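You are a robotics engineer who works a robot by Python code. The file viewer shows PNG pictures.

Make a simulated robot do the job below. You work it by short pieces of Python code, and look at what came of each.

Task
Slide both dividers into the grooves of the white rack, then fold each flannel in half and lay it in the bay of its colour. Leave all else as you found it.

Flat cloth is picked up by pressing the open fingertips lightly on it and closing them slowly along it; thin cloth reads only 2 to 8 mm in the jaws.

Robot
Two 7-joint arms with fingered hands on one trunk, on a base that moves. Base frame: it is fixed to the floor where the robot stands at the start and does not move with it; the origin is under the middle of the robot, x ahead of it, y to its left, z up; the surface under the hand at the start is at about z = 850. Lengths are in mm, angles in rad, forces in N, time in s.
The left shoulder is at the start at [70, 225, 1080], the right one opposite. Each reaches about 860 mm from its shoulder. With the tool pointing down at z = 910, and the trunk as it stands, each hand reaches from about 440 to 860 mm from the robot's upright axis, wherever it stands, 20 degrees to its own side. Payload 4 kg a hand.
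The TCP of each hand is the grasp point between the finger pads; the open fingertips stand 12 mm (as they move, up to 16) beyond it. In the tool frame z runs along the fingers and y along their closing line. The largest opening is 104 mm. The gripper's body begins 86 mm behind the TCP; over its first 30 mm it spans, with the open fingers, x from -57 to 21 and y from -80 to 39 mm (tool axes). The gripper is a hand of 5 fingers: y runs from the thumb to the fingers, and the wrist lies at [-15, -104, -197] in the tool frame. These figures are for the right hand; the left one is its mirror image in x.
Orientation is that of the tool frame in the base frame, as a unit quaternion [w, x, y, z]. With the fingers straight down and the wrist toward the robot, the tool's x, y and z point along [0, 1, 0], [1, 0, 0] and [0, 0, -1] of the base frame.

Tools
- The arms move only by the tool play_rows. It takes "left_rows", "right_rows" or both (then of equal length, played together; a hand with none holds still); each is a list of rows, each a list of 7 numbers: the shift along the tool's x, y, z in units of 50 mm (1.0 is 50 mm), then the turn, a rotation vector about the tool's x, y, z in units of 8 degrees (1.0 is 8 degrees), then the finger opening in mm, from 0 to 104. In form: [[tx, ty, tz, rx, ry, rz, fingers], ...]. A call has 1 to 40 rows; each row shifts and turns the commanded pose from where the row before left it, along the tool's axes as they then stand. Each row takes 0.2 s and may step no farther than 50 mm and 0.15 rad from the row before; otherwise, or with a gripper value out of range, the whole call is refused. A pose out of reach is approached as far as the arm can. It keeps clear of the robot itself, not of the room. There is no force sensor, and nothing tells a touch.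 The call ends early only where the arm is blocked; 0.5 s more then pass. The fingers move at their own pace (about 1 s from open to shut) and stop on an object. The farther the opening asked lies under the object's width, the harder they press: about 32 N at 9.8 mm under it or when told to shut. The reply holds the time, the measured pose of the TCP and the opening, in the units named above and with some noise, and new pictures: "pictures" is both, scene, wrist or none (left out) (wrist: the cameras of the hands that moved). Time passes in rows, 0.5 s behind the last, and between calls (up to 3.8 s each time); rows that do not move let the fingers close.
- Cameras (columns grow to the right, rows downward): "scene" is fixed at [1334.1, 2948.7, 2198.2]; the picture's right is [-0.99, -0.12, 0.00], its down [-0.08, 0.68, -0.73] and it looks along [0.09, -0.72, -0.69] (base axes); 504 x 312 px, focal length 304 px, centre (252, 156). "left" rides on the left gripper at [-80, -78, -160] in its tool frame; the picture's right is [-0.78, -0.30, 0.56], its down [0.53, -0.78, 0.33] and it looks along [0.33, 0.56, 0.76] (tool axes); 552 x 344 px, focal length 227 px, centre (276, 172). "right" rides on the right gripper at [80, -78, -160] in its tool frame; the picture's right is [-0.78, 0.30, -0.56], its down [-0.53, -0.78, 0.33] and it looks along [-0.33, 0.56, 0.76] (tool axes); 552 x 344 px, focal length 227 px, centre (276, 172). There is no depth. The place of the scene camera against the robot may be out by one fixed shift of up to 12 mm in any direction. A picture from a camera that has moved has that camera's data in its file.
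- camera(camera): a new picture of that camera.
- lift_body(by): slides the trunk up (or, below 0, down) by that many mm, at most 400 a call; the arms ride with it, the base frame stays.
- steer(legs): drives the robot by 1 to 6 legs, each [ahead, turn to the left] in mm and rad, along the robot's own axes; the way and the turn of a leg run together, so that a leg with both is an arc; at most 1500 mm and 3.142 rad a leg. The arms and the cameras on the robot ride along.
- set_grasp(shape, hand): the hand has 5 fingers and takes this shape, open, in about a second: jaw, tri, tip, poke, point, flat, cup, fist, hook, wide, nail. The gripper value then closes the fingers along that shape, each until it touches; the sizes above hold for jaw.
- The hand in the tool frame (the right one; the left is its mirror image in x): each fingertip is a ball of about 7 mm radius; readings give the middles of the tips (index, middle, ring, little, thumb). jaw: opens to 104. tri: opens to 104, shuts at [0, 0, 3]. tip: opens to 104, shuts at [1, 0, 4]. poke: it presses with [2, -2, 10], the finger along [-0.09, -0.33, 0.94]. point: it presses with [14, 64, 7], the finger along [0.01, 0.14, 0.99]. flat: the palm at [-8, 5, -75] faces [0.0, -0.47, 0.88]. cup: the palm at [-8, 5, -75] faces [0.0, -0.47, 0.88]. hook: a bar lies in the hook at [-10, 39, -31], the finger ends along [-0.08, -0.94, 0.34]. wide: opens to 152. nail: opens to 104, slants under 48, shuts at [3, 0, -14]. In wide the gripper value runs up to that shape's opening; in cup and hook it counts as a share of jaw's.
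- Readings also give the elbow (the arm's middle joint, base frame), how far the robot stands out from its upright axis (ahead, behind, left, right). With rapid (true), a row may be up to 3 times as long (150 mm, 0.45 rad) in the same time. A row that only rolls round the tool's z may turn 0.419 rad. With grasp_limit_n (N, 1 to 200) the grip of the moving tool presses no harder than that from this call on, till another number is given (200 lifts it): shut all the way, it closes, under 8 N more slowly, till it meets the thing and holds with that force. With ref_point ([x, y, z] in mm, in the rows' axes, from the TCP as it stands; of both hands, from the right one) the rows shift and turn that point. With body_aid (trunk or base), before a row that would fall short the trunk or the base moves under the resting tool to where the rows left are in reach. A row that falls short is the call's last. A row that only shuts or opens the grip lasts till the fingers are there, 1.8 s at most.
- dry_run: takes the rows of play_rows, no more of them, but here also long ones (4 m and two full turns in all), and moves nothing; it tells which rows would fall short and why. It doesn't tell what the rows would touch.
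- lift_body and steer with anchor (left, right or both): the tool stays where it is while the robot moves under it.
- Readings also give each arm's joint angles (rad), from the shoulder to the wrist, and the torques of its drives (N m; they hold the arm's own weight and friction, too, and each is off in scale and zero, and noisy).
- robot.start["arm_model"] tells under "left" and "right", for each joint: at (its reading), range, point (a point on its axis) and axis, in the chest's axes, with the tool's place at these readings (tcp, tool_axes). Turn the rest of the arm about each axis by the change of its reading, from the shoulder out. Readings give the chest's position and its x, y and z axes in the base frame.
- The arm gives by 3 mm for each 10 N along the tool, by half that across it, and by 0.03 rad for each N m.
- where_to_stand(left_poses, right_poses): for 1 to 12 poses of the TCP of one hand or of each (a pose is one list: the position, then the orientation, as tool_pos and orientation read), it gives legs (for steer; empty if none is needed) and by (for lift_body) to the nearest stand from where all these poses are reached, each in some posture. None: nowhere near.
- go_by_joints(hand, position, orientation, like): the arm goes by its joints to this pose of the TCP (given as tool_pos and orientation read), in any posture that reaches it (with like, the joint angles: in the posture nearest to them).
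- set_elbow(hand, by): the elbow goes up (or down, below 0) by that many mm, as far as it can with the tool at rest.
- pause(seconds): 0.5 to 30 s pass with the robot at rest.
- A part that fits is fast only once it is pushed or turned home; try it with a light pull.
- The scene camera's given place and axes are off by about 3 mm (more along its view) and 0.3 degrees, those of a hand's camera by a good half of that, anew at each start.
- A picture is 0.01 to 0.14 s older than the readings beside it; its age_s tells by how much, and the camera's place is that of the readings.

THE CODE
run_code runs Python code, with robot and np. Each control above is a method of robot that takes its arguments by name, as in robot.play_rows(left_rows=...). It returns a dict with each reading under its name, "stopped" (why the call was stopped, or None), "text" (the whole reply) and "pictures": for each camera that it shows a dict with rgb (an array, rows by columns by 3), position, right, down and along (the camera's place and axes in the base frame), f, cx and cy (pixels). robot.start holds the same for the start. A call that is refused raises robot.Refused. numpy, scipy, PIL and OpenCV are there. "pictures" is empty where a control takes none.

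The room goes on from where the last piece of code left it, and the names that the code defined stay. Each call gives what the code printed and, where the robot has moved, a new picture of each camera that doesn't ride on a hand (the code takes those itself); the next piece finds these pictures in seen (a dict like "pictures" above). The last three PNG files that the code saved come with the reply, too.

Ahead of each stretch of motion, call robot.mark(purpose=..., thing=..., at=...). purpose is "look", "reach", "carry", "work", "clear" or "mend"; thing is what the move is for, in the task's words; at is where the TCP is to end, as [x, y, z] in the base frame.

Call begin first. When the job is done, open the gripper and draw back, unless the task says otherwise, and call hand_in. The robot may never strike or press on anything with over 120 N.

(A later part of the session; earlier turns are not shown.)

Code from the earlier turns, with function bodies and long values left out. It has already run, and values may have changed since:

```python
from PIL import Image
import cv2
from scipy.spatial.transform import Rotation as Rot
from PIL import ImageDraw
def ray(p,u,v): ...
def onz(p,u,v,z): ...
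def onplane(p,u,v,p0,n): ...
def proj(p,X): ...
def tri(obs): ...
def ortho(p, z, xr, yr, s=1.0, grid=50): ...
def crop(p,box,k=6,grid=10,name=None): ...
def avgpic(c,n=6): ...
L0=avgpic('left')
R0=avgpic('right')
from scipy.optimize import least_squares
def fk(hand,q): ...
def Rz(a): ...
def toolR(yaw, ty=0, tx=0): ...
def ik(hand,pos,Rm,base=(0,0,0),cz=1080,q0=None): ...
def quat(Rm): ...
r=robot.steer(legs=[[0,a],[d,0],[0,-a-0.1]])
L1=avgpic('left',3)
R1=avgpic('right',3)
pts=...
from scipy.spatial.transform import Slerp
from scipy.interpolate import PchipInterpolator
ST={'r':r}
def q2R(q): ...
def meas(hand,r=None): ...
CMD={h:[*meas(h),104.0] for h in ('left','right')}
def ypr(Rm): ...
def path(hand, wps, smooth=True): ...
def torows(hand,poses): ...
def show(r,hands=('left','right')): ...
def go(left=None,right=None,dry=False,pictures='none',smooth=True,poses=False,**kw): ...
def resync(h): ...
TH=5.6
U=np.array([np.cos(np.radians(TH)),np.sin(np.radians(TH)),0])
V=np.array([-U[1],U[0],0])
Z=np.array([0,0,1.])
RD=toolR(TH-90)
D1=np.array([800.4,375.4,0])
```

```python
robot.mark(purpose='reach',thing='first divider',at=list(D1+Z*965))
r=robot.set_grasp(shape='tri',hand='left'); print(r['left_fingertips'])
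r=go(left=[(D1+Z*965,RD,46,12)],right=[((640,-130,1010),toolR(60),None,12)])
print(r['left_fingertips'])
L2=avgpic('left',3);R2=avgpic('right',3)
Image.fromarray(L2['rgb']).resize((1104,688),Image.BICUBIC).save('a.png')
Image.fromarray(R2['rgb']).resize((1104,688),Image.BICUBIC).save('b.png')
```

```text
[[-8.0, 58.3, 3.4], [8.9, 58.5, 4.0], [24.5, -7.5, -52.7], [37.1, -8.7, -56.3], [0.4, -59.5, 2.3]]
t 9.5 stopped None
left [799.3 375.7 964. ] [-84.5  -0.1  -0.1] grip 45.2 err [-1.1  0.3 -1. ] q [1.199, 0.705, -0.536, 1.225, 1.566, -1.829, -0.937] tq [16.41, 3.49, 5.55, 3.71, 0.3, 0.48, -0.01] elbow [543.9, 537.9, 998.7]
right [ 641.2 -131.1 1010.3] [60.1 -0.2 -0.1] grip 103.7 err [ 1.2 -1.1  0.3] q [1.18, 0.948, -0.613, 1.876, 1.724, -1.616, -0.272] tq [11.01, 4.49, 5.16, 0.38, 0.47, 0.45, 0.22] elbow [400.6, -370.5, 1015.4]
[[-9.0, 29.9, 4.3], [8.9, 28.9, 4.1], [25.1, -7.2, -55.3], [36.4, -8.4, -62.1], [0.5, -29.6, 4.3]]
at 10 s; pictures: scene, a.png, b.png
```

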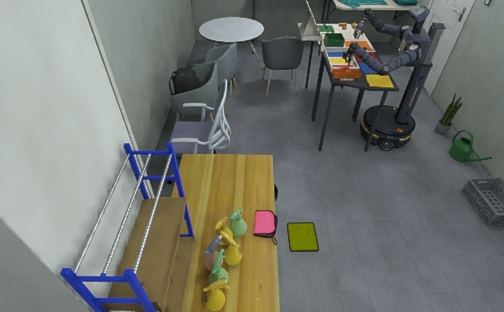

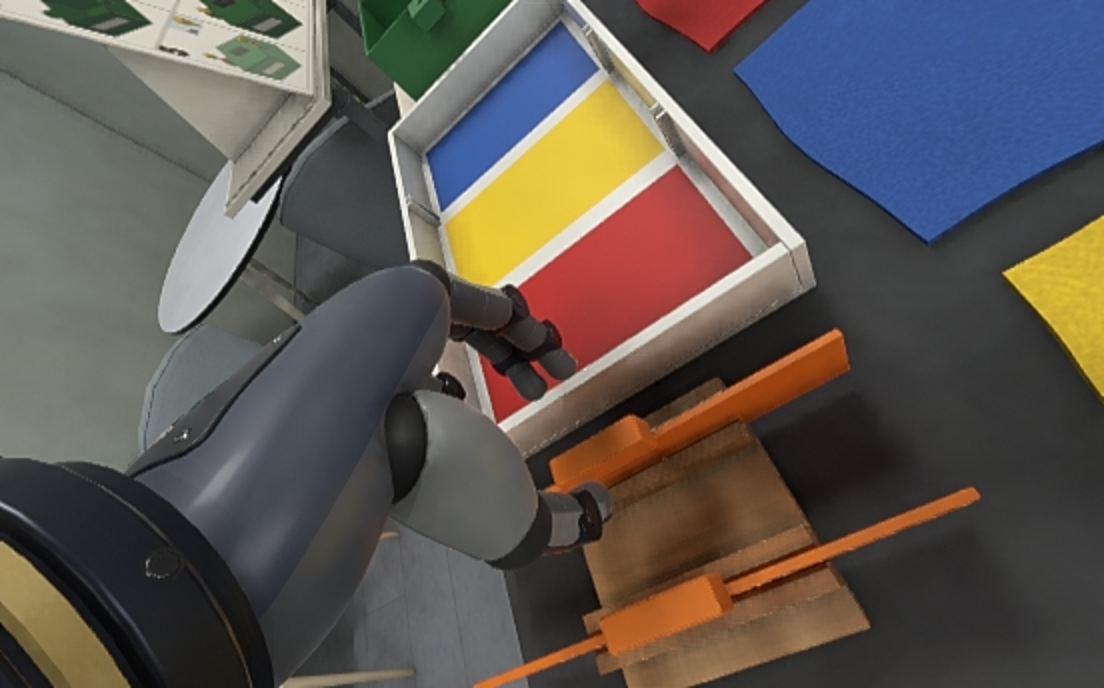

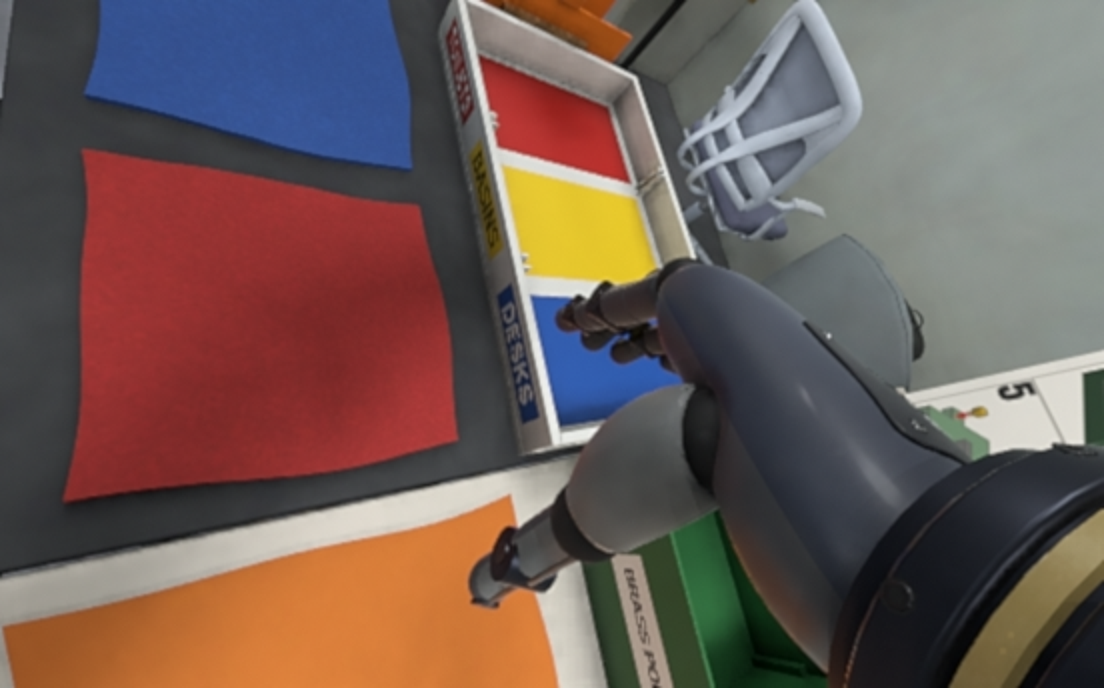

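```python
from scipy.ndimage import map_coordinates, gaussian_filter
def corr(p,c):
    # c: 6 mount corrections in camera axes (mm, mrad)
    q=dict(p); M=np.stack([p['right'],p['down'],p['along']],1)
    u_,_,v_=np.linalg.svd(M); M=u_@v_
    q['position']=p['position']+M@c[:3]; M=M@Rot.from_rotvec(np.array(c[3:])/1000).as_matrix()
    q['right'],q['down'],q['along']=M.T; return q
def rackpt(m,u,v,z):
    th=np.radians(m['th']); return np.array([m['cx']+u*np.cos(th)-v*np.sin(th),m['cy']+u*np.sin(th)+v*np.cos(th),z])
def rack_edges(m):
    E={}
    a,b,t,zr,zf=m['a'],m['b'],m['t'],m['zr'],m['zf']
    def rect(nm,a,v0,v1,z):
        E[nm+'N']=(rackpt(m,-a,v0,z),rackpt(m,-a,v1,z));E[nm+'F']=(rackpt(m,a,v0,z),rackpt(m,a,v1,z))
        E[nm+'L']=(rackpt(m,-a,v1,z),rackpt(m,a,v1,z));E[nm+'R']=(rackpt(m,-a,v0,z),rackpt(m,a,v0,z))
    rect('o',a,-b,b,zr);rect('i',a-t,-b+t,b-t,zr)
    rect('y',m['ma'],-m['mb'],m['mb'],zf);rect('r',m['ma'],m['pb']-m['mb'],m['pb']+m['mb'],zf);rect('b',m['ma'],-m['pb']-m['mb'],-m['pb']+m['mb'],zf)
    return E
M=dict(cx=822.3,cy=106,th=5.7,a=124.5,b=218,t=8,zr=903.5,zf=860.5,ma=107,mb=59.5,pb=139.5)
def draw(p,segs,k=2,name=None,box=None,col=(0,255,0,200),pts=None):
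    box=box or (0,0,p['rgb'].shape[1],p['rgb'].shape[0])
    im=crop(p,box,k,grid=0); d=ImageDraw.Draw(im,'RGBA')
    for a,b in segs:
        W=np.linspace(a,b,30); ok=((W-p['position'])@p['along'])>20
        uv=(proj(p,W[ok])-box[:2])*k
        if len(uv)>1: d.line([tuple(x) for x in uv],fill=col,width=1)
    if pts is not None:
        for x in (np.array(pts)-box[:2])*k: d.ellipse([x[0]-1.5,x[1]-1.5,x[0]+1.5,x[1]+1.5],fill=(255,0,255,255))
    if name: im.save(name)
    return im
E=rack_edges(M)
draw(L2,E.values(),4,'a.png',(180,0,500,260))
draw(R2,E.values(),4,'b.png',(200,0,400,240))
draw(R1,E.values(),3,'c.png',(0,0,330,330))
```

```text
at 10 s; pictures: a.png, b.png, c.png
```

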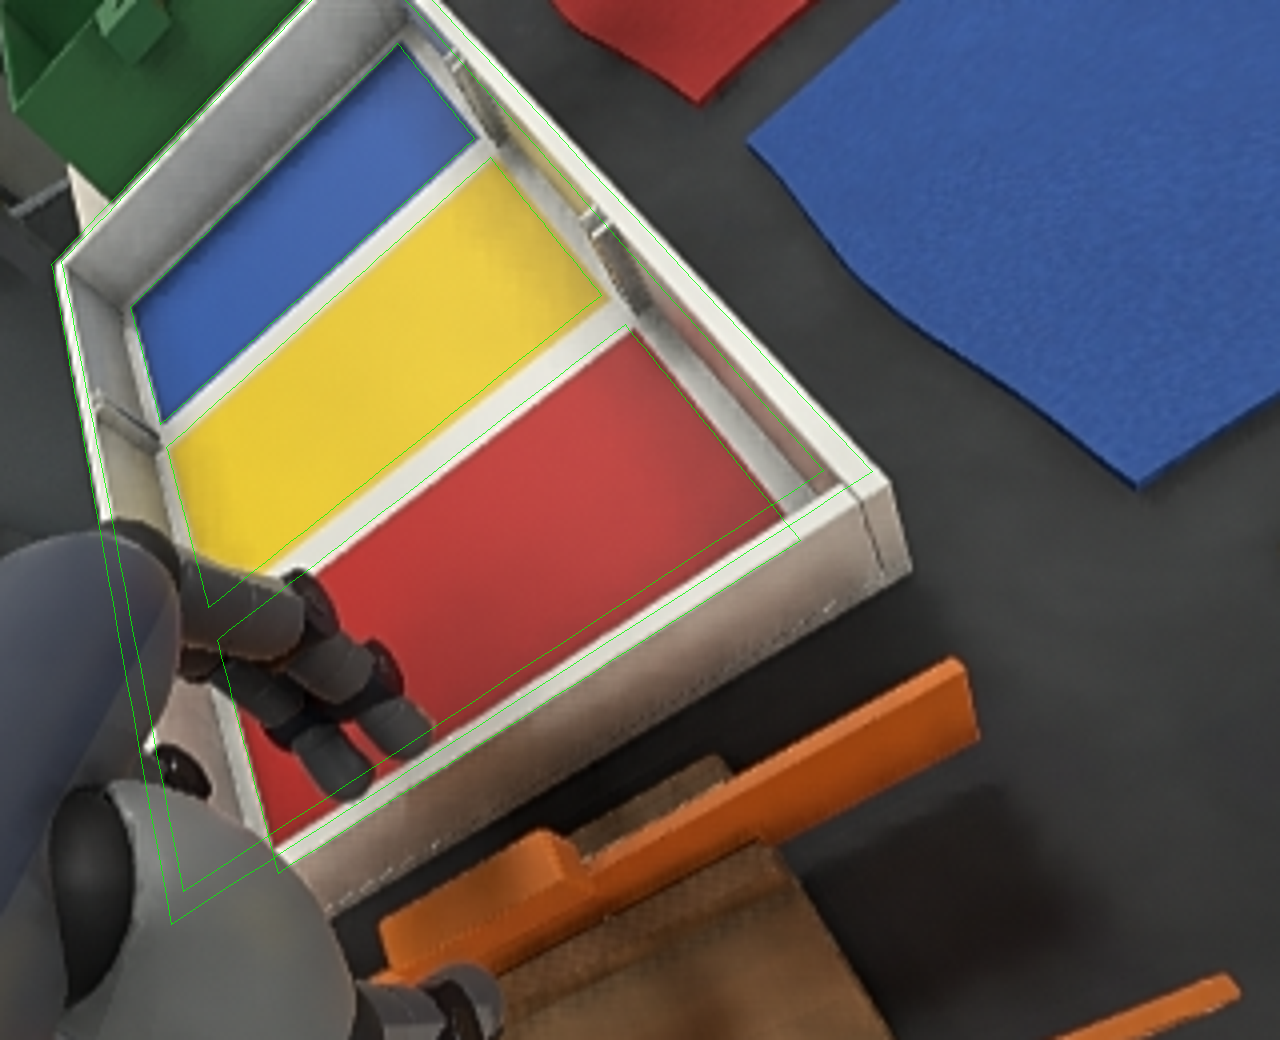

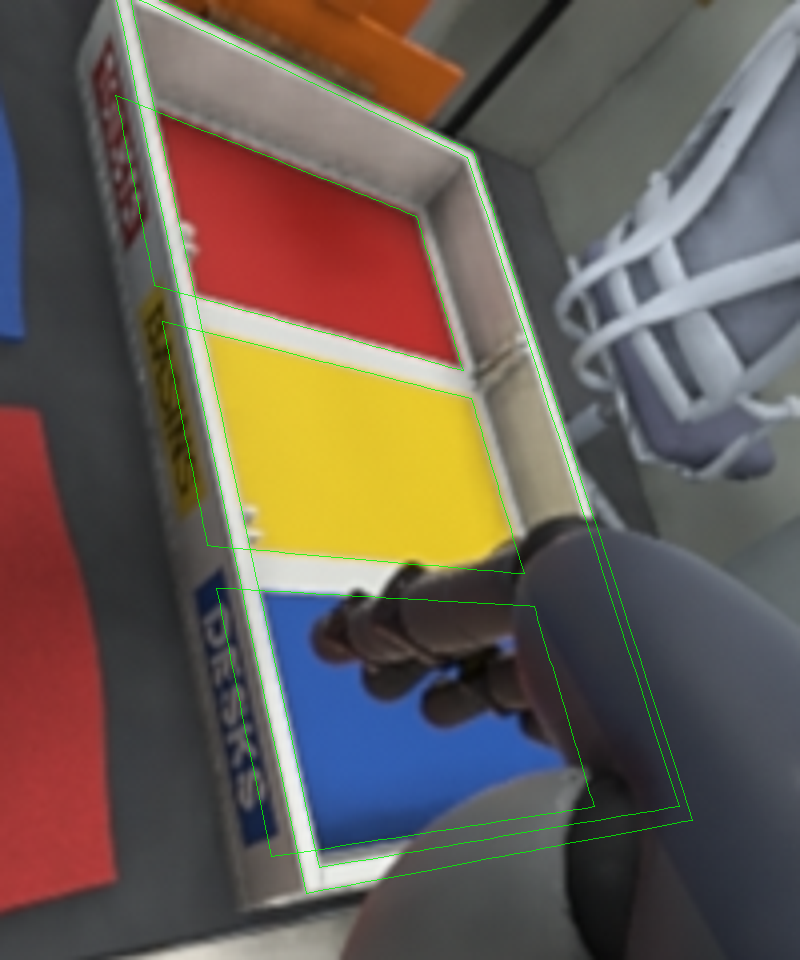

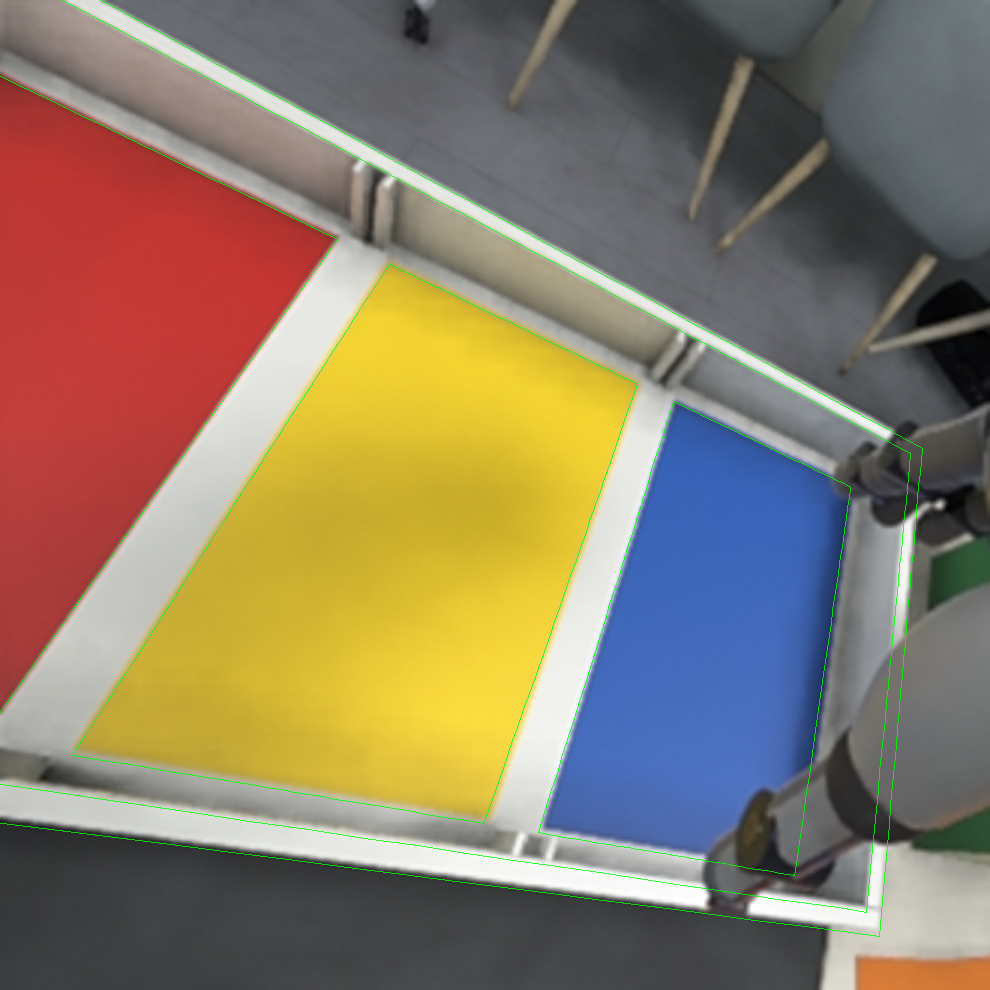

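```python
def handmask(hand):
    poly=np.array([(0,455),(125,455),(290,315),(340,270),(420,250),(460,270),(520,275),(590,340),(590,410),(545,410),(545,470),(620,475),(650,570),(650,625),(550,610),(490,585),(395,535),(340,650),(280,688),(0,688)])/2.
    if hand=='right': poly[:,0]=552-poly[:,0]
    m=np.zeros((344,552),np.uint8); cv2.fillPoly(m,[poly.astype(np.int32)],1); return m
HM={h:handmask(h) for h in ('left','right')}
def torack(m,X):
    th=np.radians(m['th']); d=np.array(X)-[m['cx'],m['cy'],0]
    return np.stack([d[...,0]*np.cos(th)+d[...,1]*np.sin(th),-d[...,0]*np.sin(th)+d[...,1]*np.cos(th),d[...,2]],-1)
def findedge(img,uv,n,w,sign):
    s=np.arange(-w-1,w+1.01,0.1); t=np.array([-n[1],n[0]])
    pr=0
    for o in (-1,0,1):
        xy=uv+s[:,None]*n+o*t
        pr=pr+map_coordinates(img,[xy[:,1]-.5,xy[:,0]-.5],order=1,mode='nearest')/3
    g=np.gradient(gaussian_filter(pr,5),0.1)*sign
    i=np.argmax(g[10:-10])+10
    if i<=10 or i>=len(s)-11 or g[i]<8: return None
    lo,hi=i-8,i+9; ww=np.clip(g[lo:hi]-0.6*g[i],0,None)
    return uv+n*(s[lo:hi]@ww/ww.sum())
def rack_obs(p,hand,m,w=4,skip=()):
    rgb=p['rgb'].astype(float); lum=rgb@[.3,.59,.11]; obs=[]; E=rack_edges(m); C=torack(m,p['position'])
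    for k,(a,b) in E.items():
        if k in skip: continue
        inward={'N':U,'F':-U,'L':-V,'R':V}[k[1]]
        for s in np.linspace(.06,.94,26 if k[0] in 'oi' else 12):
            X=a+(b-a)*s
            if (X-p['position'])@p['along']<30: continue
            uv=proj(p,X)
            if not(6<uv[0]<546 and 6<uv[1]<338) or HM[hand][int(uv[1]),int(uv[0])]: continue
            Xr=torack(m,X)
            if k[0] in 'yrb':
                Y=Xr+(C-Xr)*(m['zr']-Xr[2])/(C[2]-Xr[2])
                if abs(Y[0])>m['a']-m['t']-9 or abs(Y[1])>m['b']-m['t']-6: continue
            if k in('iN','iF') and abs(abs(Xr[1])-m['pb']/2)<16: continue
            t=proj(p,X+(b-a)*.01)-uv; t/=np.linalg.norm(t); n=np.array([-t[1],t[0]])
            if n@(proj(p,X+inward)-uv)<0: n=-n
            img,sg={'o':(lum,1),'i':(lum,-1),'y':(rgb[...,2],-1),'r':(lum,-1),'b':(lum,-1)}[k[0]]
            e=findedge(img,uv,n,w,sg)
            if e is not None: obs.append((k,e))
    return obs
def linedist(p,a,b,uvs):
    n=np.cross(a-p['position'],b-p['position'])
    l=np.array([n@p['right'],n@p['down'],n@p['along']*p['f']]); l/=np.hypot(l[0],l[1])
    return (uvs-[p['cx'],p['cy']])@l[:2]+l[2]
PICS=[('left',L0),('left',L1),('left',L2),('right',R0),('right',R1),('right',R2)]
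CC={'left':np.zeros(6),'right':np.zeros(6)}; PC=[np.zeros(6) for _ in PICS]
def bundle(ws=(5,3,2,1.5),sp=0.4,sr=1.0):
    global M,PC
    while len(PC)<len(PICS): PC.append(np.zeros(6))
    keys=list(M)
    for w in ws:
        OB=[]
        for (h,p),pc in zip(PICS,PC):
            o=rack_obs(corr(p,CC[h]+pc),h,M,w,p.get('skip',())); d={}
            for k,e in o: d.setdefault(k,[]).append(e)
            OB.append({k:np.array(v) for k,v in d.items()})
        def unpack(x):
            n=len(keys); return dict(zip(keys,x[:n])),{'left':x[n:n+6],'right':x[n+6:n+12]},list(x[n+12:].reshape(-1,6))
        def f(x,parts=False):
            m,cc,pc=unpack(x); E=rack_edges(m); res=[]
            for (h,p),c,ob in zip(PICS,pc,OB):
                q=corr(p,cc[h]+c); res.append(np.concatenate([linedist(q,*E[k],v) for k,v in ob.items()])/0.6)
            if parts: return res
            res=[np.sign(e)*np.sqrt(2*np.log1p(e**2)/2) for e in res]
            for h in cc: res.append(cc[h]/[1.8,1.8,2.5,3,3,3])
            for c in pc: res.append(c/[sp,sp,sp,sr,sr,sr])
            return np.concatenate(res)
        x0=np.r_[[M[k] for k in keys],CC['left'],CC['right'],np.ravel(PC)]
        s=least_squares(f,x0,max_nfev=15); M,cc,PC=unpack(s.x); CC.update(cc)
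    print({k:round(float(v),2) for k,v in M.items()}); print(CC); print(np.array(PC))
    print([(len(e),round(float(np.median(np.abs(e))*.6),2)) for e in f(s.x,True)])
    return OB
OB=bundle()
E=rack_edges(M)
draw(corr(L2,CC['left']+PC[2]),E.values(),4,'a.png',(180,0,500,260),pts=np.concatenate(list(OB[2].values())))
draw(corr(L1,CC['left']+PC[1]),E.values(),4,'b.png',(280,0,552,250),pts=np.concatenate(list(OB[1].values())))
```

```text
{'cx': 823.38, 'cy': 107.38, 'th': 5.75, 'a': 125.49, 'b': 219.24, 't': 8.29, 'zr': 901.24, 'zf': 859.25, 'ma': 107.48, 'mb': 60.72, 'pb': 141.53}
{'left': array([-1.8, -0.5,  2.4, -1.3, -0.5, -0.7]), 'right': array([-1.1,  0.3, -1.2, -0.3, -0.5,  1.4])}
[[ 0.1  0.1  0.1 -0.6 -0.   0.4]
 [-0.2 -0.1 -0.2  0.7 -0.1 -0.2]
 [ 0.  -0.1  0.1 -0.3  0.  -0.3]
 [-0.3  0.   0.1 -0.7 -0.8  0.4]
 [ 0.  -0.  -0.   0.2  0.2 -0.3]
 [ 0.2 -0.  -0.1  0.4  0.6  0.1]]
[(133, 0.09), (119, 0.08), (232, 0.11), (167, 0.08), (145, 0.09), (164, 0.22)]
at 10 s; pictures: a.png, b.png
```

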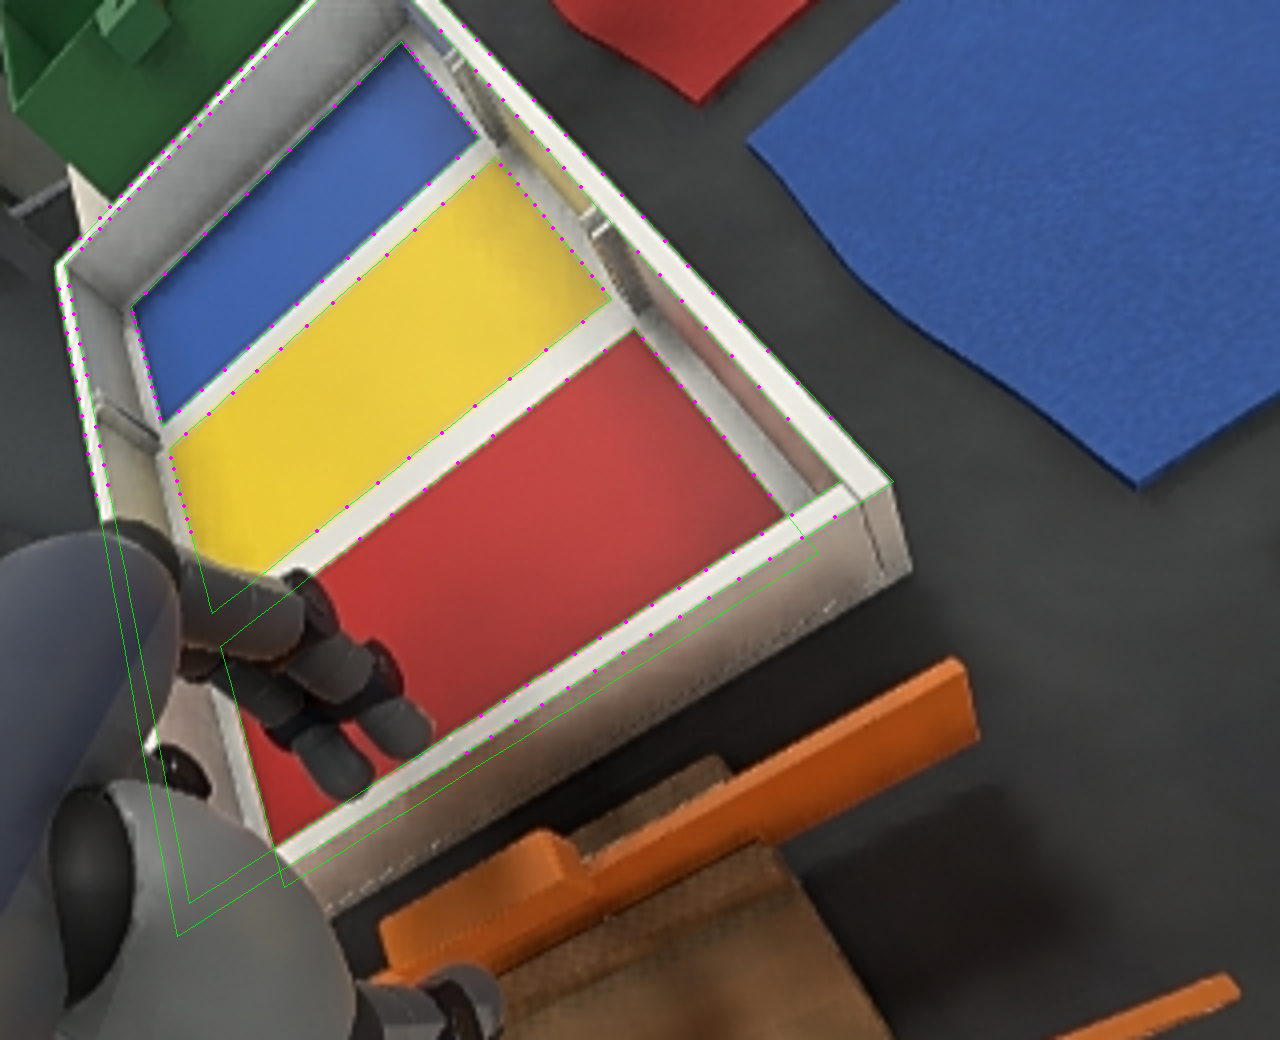

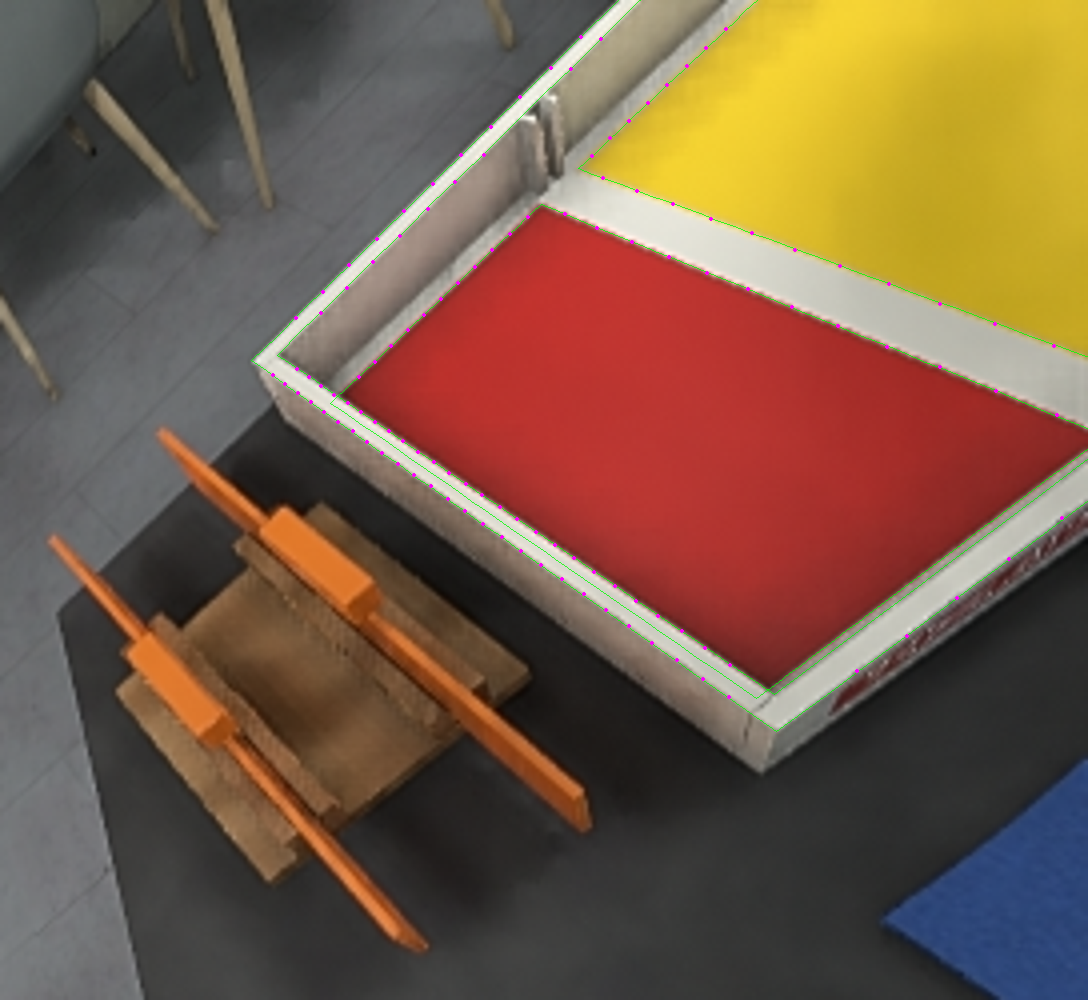

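```python
cL0,cL1,cL2=[corr(p,CC['left']+c) for p,c in zip((L0,L1,L2),PC[:3])]
mp={id(L0):cL0,id(L1):cL1}
for k,o in pts.items():
    if k[0] in 'DT': print(k,*tri([(mp[id(p)],u,v) for p,u,v in o]))
print('rack bottom corner',tri([(cL0,341.5,130),(cL1,470.5,193.3),(cL2,408.3,142.3)]))
crop(L2,(385,155,435,205),20,grid=5,name='a.png')
crop(L2,(265,195,375,335),8,grid=5,name='b.png')
```

```text
D1 top far [919.3 389.3 913.6] [array([-0. ,  0.1]), array([ 0. , -0.1])]
D1 top near [687.8 366.5 913.4] [array([ 0.1, -0.2]), array([-0.2,  0.3])]
D1 bot near [687.3 366.1 866.1] [array([-0.1,  0.1]), array([ 0.1, -0.2])]
D2 top far [911.9 459.3 914.2] [array([-0.1,  0.2]), array([ 0.1, -0.2])]
D2 top near [679.9 436.5 914.5] [array([-0. ,  0.1]), array([ 0.1, -0.1])]
D2 bot near [681.1 436.6 863.1] [array([ 0.2, -0.2]), array([-0.2,  0.4])]
T1 far L [828.  386.2 932.9] [array([-0. ,  0.1]), array([ 0. , -0.1])]
T1 far R [829.4 373.6 932.7] [array([-0. ,  0.1]), array([ 0. , -0.1])]
T1 near L [777.9 381.8 933.2] [array([-0.1,  0.2]), array([ 0.1, -0.2])]
T1 near R [779.7 369.  933.2] [array([-0.1,  0.2]), array([ 0.1, -0.3])]
T2 far L [819.4 457.2 933.5] [array([-0.,  0.]), array([ 0., -0.])]
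T2 near L [771.2 452.1 932. ] [array([ 0.1, -0.1]), array([-0.1,  0.2])]
T2 near R [771.9 438.2 934.1] [array([-0.,  0.]), array([ 0., -0.])]
rack bottom corner (array([677. , 312.6, 852.5]), [array([0. , 0.2]), array([-0.3, -0.1]), array([-0.1, -0.3])])
at 10 s; pictures: a.png, b.png
```

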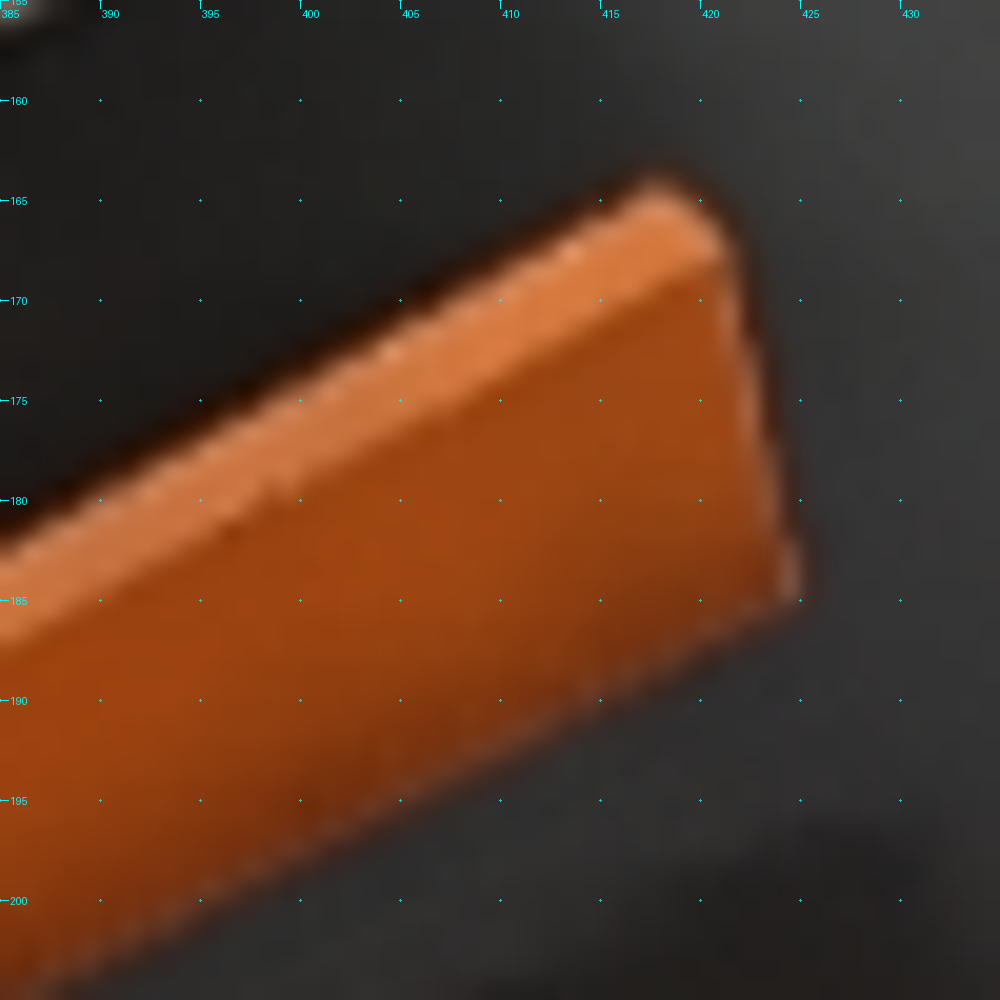

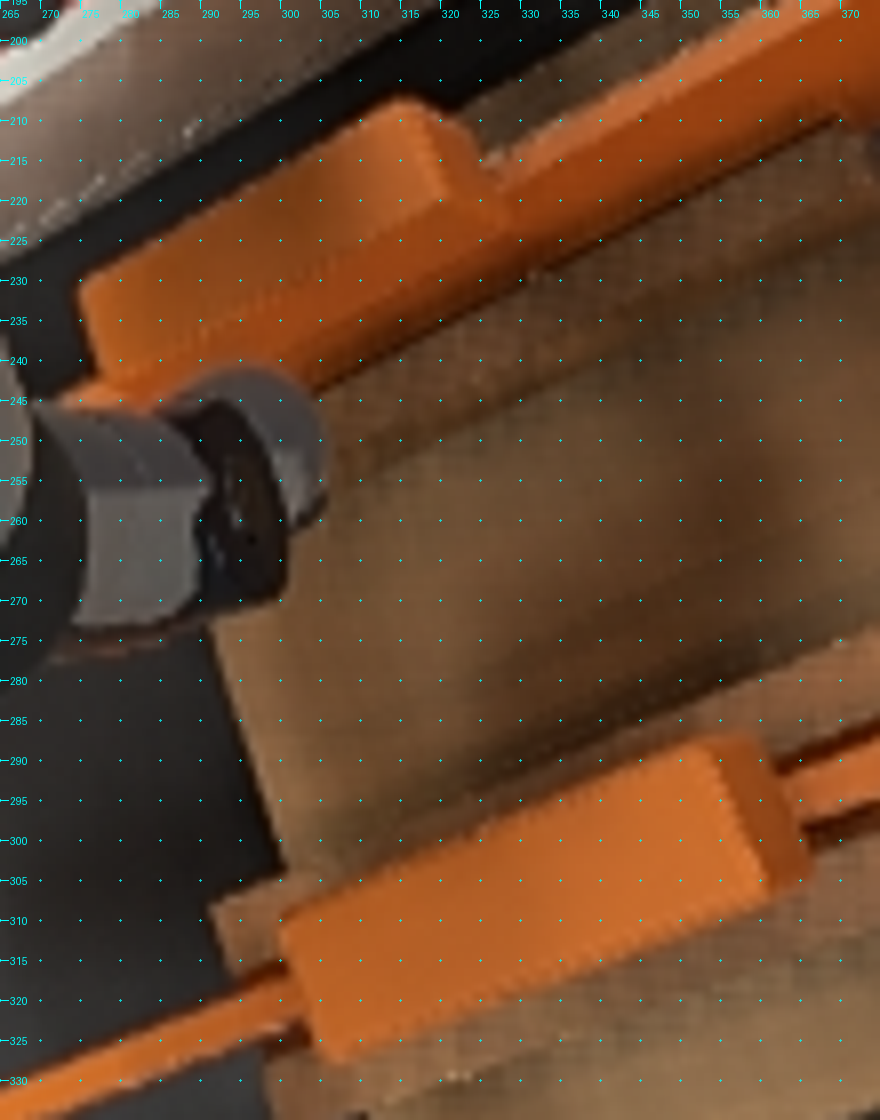

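```python
print('D1 top near',tri([(cL0,303.2,128.3),(cL1,424.8,198.6),(cL2,419.6,165.7)]))
print('D1 top near L/R',onz(cL2,421.3,167.7,913.6),onz(cL2,418,163.7,913.6))
print('D1 bot near',tri([(cL0,314.3,139),(cL1,427,207.3),(cL2,424.2,183.8)]), onplane(cL2,425,185.3,onz(cL2,421.3,167.7,913.6),V))
print('T1 far R',tri([(cL0,273.2,82.2),(cL1,351,126.2),(cL2,274.3,230.5)]))
print('T1 near L',tri([(cL0,277.2,98.5),(cL1,366.3,151.8),(cL2,321,220)]))
print('T1 near R',tri([(cL0,281.8,94),(cL1,373.3,145.3),(cL2,316,206.3)]))
print('T2 far L',tri([(cL0,246,108.8),(cL1,311.3,163.7),(cL2,306,328.5)]))
print('T2 near L',tri([(cL0,253,121.8),(cL1,329.3,184.3),(cL2,361,307)]))
print('T2 near R',tri([(cL0,257.2,117),(cL1,336,178.2),(cL2,353,287)]))
for uv in [(299.7,310.7),(306,328.5),(361,307),(353,287),(274.3,230.5),(321,220),(316,206.3)]: print(onz(cL2,*uv,933.4))
```

```text
D1 top near (array([688.1, 366.4, 913. ]), [array([ 0.2, -0.2]), array([-0.3,  0.1]), array([0.4, 0.1])])
D1 top near L/R [688.2 368.6 913.6] [688.5 364.3 913.6]
D1 bot near (array([688. , 366.6, 864.6]), [array([-0. ,  0.4]), array([-0.5, -0.1]), array([-0.5, -0.8])]) [688.  368.6 862.8]
T1 far R (array([829.1, 373.6, 932.9]), [array([-0. ,  0.1]), array([ 0.1, -0.1]), array([-0.1,  0. ])])
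T1 near L (array([779.2, 381.9, 932. ]), [array([0. , 0.2]), array([-0.3, -0.4]), array([ 0.4, -0.3])])
T1 near R (array([779.4, 369. , 933.5]), [array([-0.1,  0.2]), array([ 0.2, -0.2]), array([-0. ,  0.1])])
T2 far L (array([820. , 457.3, 933. ]), [array([0., 0.]), array([-0.1, -0.1]), array([ 0.2, -0.1])])
T2 near L (array([772.2, 452.3, 931. ]), [array([ 0.2, -0.2]), array([-0.3, -0.1]), array([0.7, 0.1])])
T2 near R (array([772.4, 438.5, 933.5]), [array([0. , 0.1]), array([-0.2, -0. ]), array([-0.1, -0.4])])
[821.8 444.8 933.4]
[820.  457.4 933.4]
[772.  452.1 933.4]
[772.5 438.8 933.4]
[828.8 373.8 933.4]
[779.2 382.5 933.4]
[779.4 368.9 933.4]
at 10 s; pictures: none, as the robot has not moved
```

```python
TH=5.7
U=np.array([np.cos(np.radians(TH)),np.sin(np.radians(TH)),0]);V=np.array([-U[1],U[0],0])
RD=toolR(TH-90)
D1=np.array([803.8,377.9,0]);D2=np.array([796.2,448.0,0])
robot.mark(purpose='reach',thing='first divider',at=list(D1+Z*927.5))
r=go(left=[(D1+[.6,-.2,945],RD,40,2),(D1+[.6,-.2,928.2],RD,30,3),(None,None,16,2),(None,None,0,2)])
print(r['left_fingertips'])
L3=avgpic('left',3)
crop(L3,(200,60,520,344),4,grid=10,name='a.png')
```

```text
t 12.5 stopped None
left [804.3 377.6 928. ] [-84.3  -0.   -0.2] grip 10.6 err [-0.1 -0.1 -0.2] q [1.127, 0.71, -0.534, 1.225, 1.546, -1.773, -0.986] tq [15.97, 4.25, 5.7, 3.71, 0.36, 0.24, -0.05] elbow [538.2, 538.9, 983.1]
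[[-9.7, 11.7, 3.3], [3.1, 12.8, 2.8], [24.1, -6.5, -62.7], [36.2, -6.5, -67.3], [-2.3, -10.2, 1.9]]
at 12 s; pictures: scene, a.png
```

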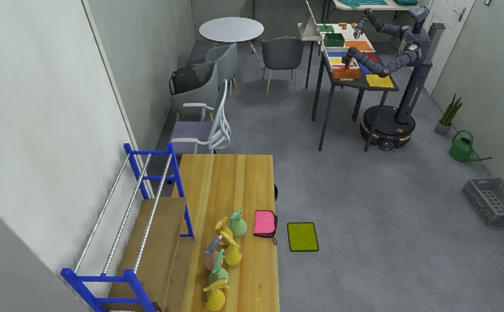

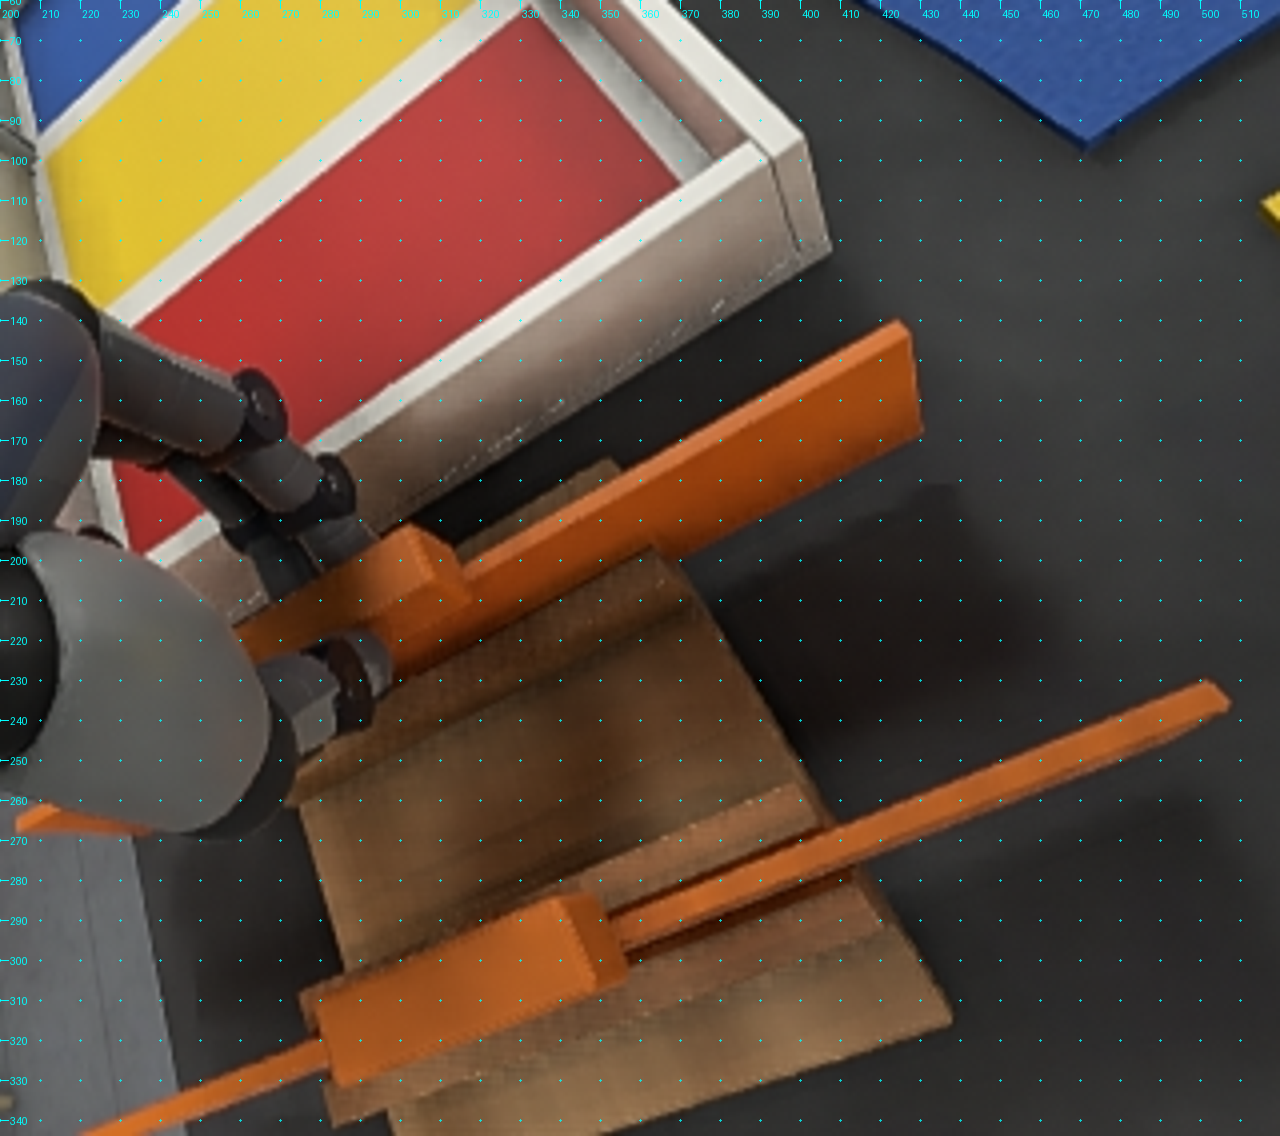

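```python
G2=rackpt(M,0,-M['pb']/2,0);G1=rackpt(M,0,M['pb']/2,0); print(G1,G2)
p0=CMD['left'][0].copy()
wp=[(p0+[0,0,20],None,0,2),(p0+[0,0,55]-V*3,None,0,2),(p0+[0,0,64]-V*45,None,0,2),(G2+V*40+Z*990,None,0,7),(G2+Z*980,None,0,3)]
rr=go(left=wp,dry=True)
if 'every row is in reach' in rr['text']:
    robot.mark(purpose='carry',thing='first divider',at=list(G2+Z*980))
    r=go(left=wp); print(r['left_fingertips'])
    L4=avgpic('left',4);R4=avgpic('right',4)
    crop(L4,(160,60,480,344),4,grid=10,name='a.png')
    crop(R4,(200,0,400,240),4,grid=10,name='b.png')
```

```text
[816.3 177.8   0. ] [830.5  37.    0. ]
every row is in reach
left fingertips at the last pose, as now bent (base frame): [[821.0, 24.0, 977.0], [835.0, 24.0, 977.0], [854.0, 46.0, 1043.0], [865.0, 47.0, 1048.0], [827.0, 47.0, 978.0]]
t 16.2 stopped None
left [830.6  37.3 979.8] [-84.3  -0.   -0.1] grip 11.5 err [ 0.1  0.3 -0.2] q [1.464, 0.024, -0.833, 0.815, 1.375, -1.504, -0.684] tq [19.73, -0.18, 5.23, 4.35, 0.3, 0.66, -0.01] elbow [608.8, 319.0, 1062.7]
[[-8.3, 11.4, 3.2], [10.4, 12.3, 4.2], [25.5, -5.6, -65.9], [37.5, -6.2, -70.1], [2.7, -10.0, 0.8]]
at 16 s; pictures: scene, a.png, b.png
```

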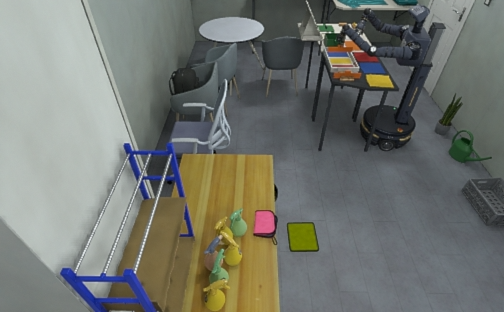

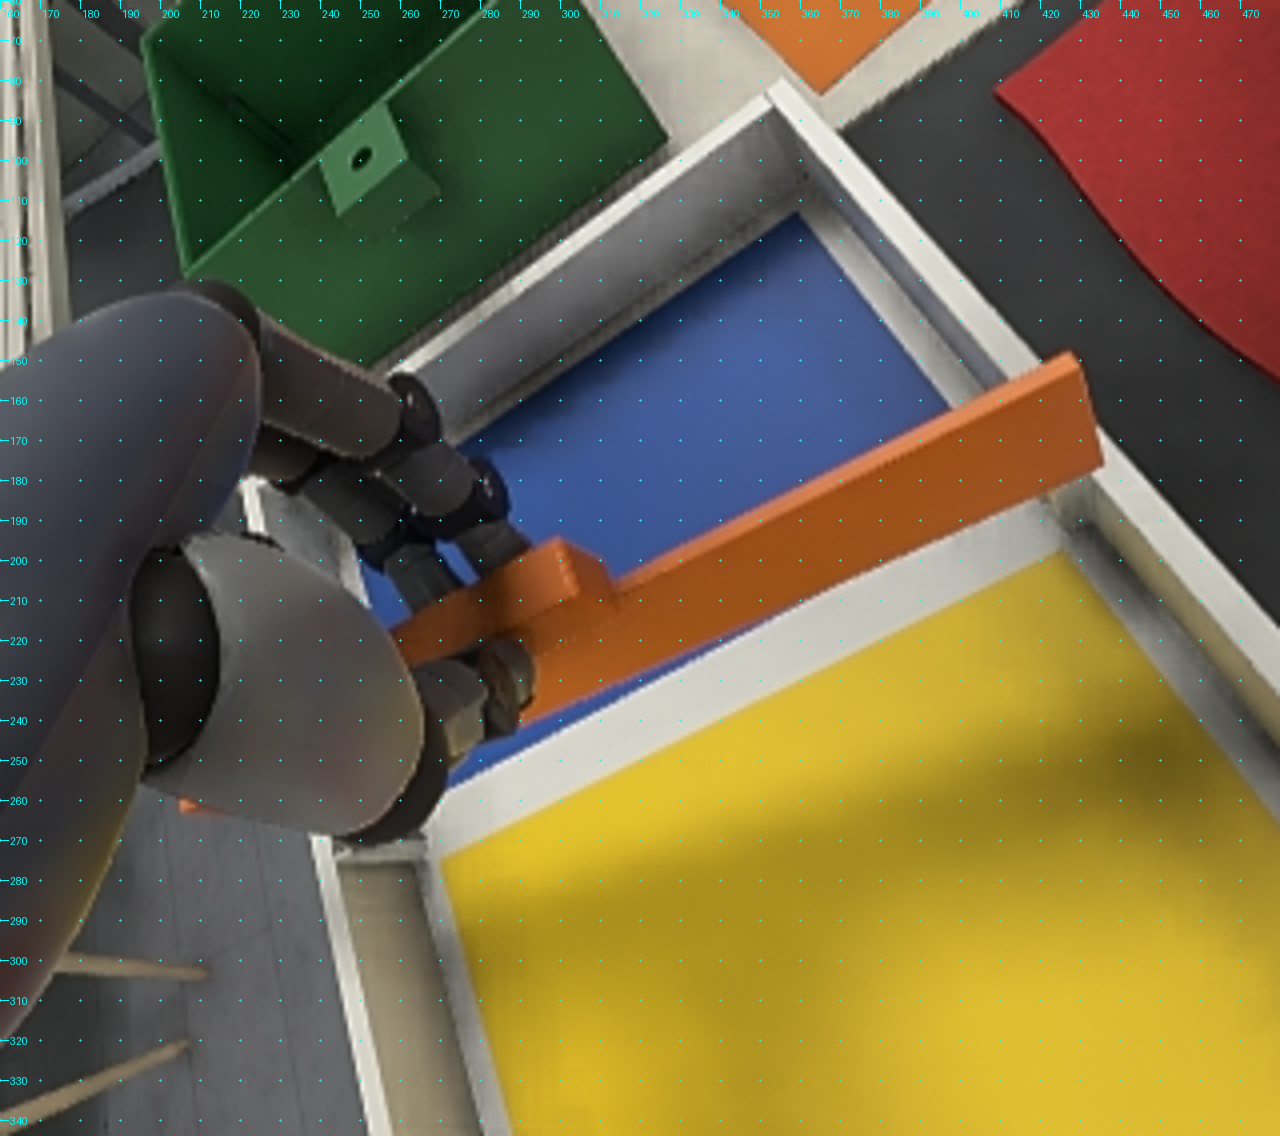

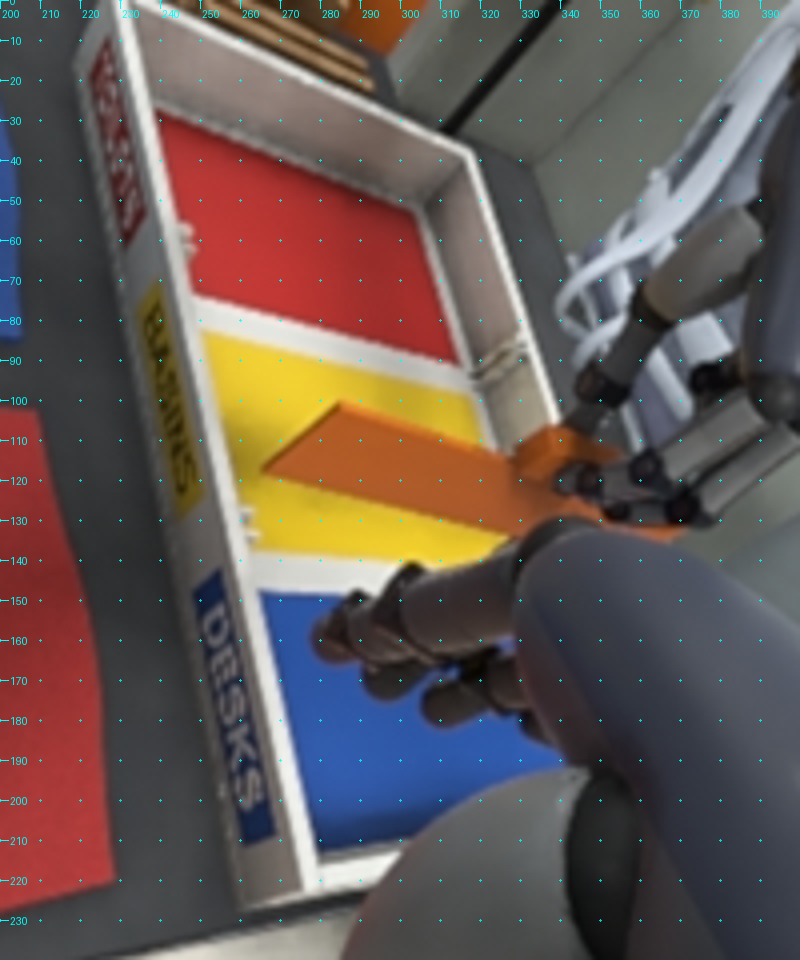

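```python
np.set_printoptions(precision=2,suppress=True,linewidth=200)
def findedge_c(rgb,uv,n,w):
    s=np.arange(-w-1,w+1.01,0.1); t=np.array([-n[1],n[0]]); G=0
    lum=rgb@[.3,.59,.11]
    for img,wt in ((lum,1.0),(rgb[...,2]-lum,0.3),(rgb[...,0]-lum,0.3)):
        pr=0
        for o in (-1,0,1):
            xy=uv+s[:,None]*n+o*t
            pr=pr+map_coordinates(img,[xy[:,1]-.5,xy[:,0]-.5],order=1,mode='nearest')/3
        G=G+wt*np.gradient(gaussian_filter(pr,5),0.1)**2
    g=np.sqrt(G); i=np.argmax(g[10:-10])+10
    if i<=10 or i>=len(s)-11 or g[i]<7: return None
    lo,hi=i-8,i+9; ww=np.clip(g[lo:hi]-0.6*g[i],0,None)
    return uv+n*(s[lo:hi]@ww/ww.sum())
DD=dict(l=116.3,t=2.1,h=50.3,tl=25,tt=6.5,th=20)
def div_edges(x,D=None):
    # x: centre of the plate's top edge (3), yaw, pitch, roll (deg)
    D=D or DD; Rm=Rot.from_euler('ZYX',x[3:6],degrees=True).as_matrix(); c=np.array(x[:3])
    P_=lambda u,v,z:c+Rm@[u,v,z]; l,t,h,tl,tt,th=[D[k] for k in('l','t','h','tl','tt','th')]
    E={}
    for s,n in((1,'L'),(-1,'R')):
        E['top'+n]=(P_(-l,s*t,0),P_(l,s*t,0));E['bot'+n]=(P_(-l,s*t,-h),P_(l,s*t,-h))
        E['near'+n]=(P_(-l,s*t,0),P_(-l,s*t,-h));E['far'+n]=(P_(l,s*t,0),P_(l,s*t,-h))
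        E['tab'+n]=(P_(-tl,s*tt,th),P_(tl,s*tt,th));E['tabnear'+n]=(P_(-tl,s*tt,th),P_(-tl,s*tt,0))
    E['topN']=(P_(-l,-t,0),P_(-l,t,0));E['topF']=(P_(l,-t,0),P_(l,t,0));E['tabN']=(P_(-tl,-tt,th),P_(-tl,tt,th));E['tabF']=(P_(tl,-tt,th),P_(tl,tt,th))
    return E
def fitpic(p,hand,skip=(),mask=None):
    c=np.zeros(6)
    for w in (3,1.5):
        o=rack_obs(corr(p,CC[hand]+c),hand,M,w,skip); d={}
        for k,e in o:
            if mask is None or not mask[int(e[1]),int(e[0])]: d.setdefault(k,[]).append(e)
        E=rack_edges(M)
        def f(c,raw=False):
            q=corr(p,CC[hand]+c); e=np.concatenate([linedist(q,*E[k],np.array(v)) for k,v in d.items()])/.5
            if raw: return e*.5
            return np.r_[np.sign(e)*np.sqrt(np.log1p(e**2)),c/[.6,.6,.6,1.5,1.5,1.5]]
        c=least_squares(f,c).x
    print(hand,'pic corr',c,'n',len(f(c,True)),'med',np.median(np.abs(f(c,True))))
    return corr(p,CC[hand]+c)
def orange(p,k=7):
    hsv=cv2.cvtColor(p['rgb'],cv2.COLOR_RGB2HSV); m=((hsv[...,0]>=6)&(hsv[...,0]<=17)&(hsv[...,1]>120)).astype(np.uint8)
    return cv2.dilate(m,np.ones((k,k),np.uint8))
cL3=fitpic(L3,'left',mask=orange(L3));cL4=fitpic(L4,'left',mask=orange(L4));cR4=fitpic(R4,'right',mask=orange(R4))
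crop(L4,(405,138,450,188),16,grid=5).save('a.png')
crop(L4,(195,245,275,290),12,grid=5).save('b.png')
crop(R4,(250,90,380,145),9,grid=5).save('c.png')
```

```text
left pic corr [ 1.07  0.8  -0.47 -0.36  0.77 -0.16] n 208 med 0.109924958844978
left pic corr [ 0.84 -0.47 -1.02  0.82  1.72 -0.88] n 105 med 0.1806332063194951
right pic corr [ 1.18 -0.2   0.24 -0.12  1.49  0.7 ] n 126 med 0.17281890622283003
at 16 s; pictures: a.png, b.png, c.png
```

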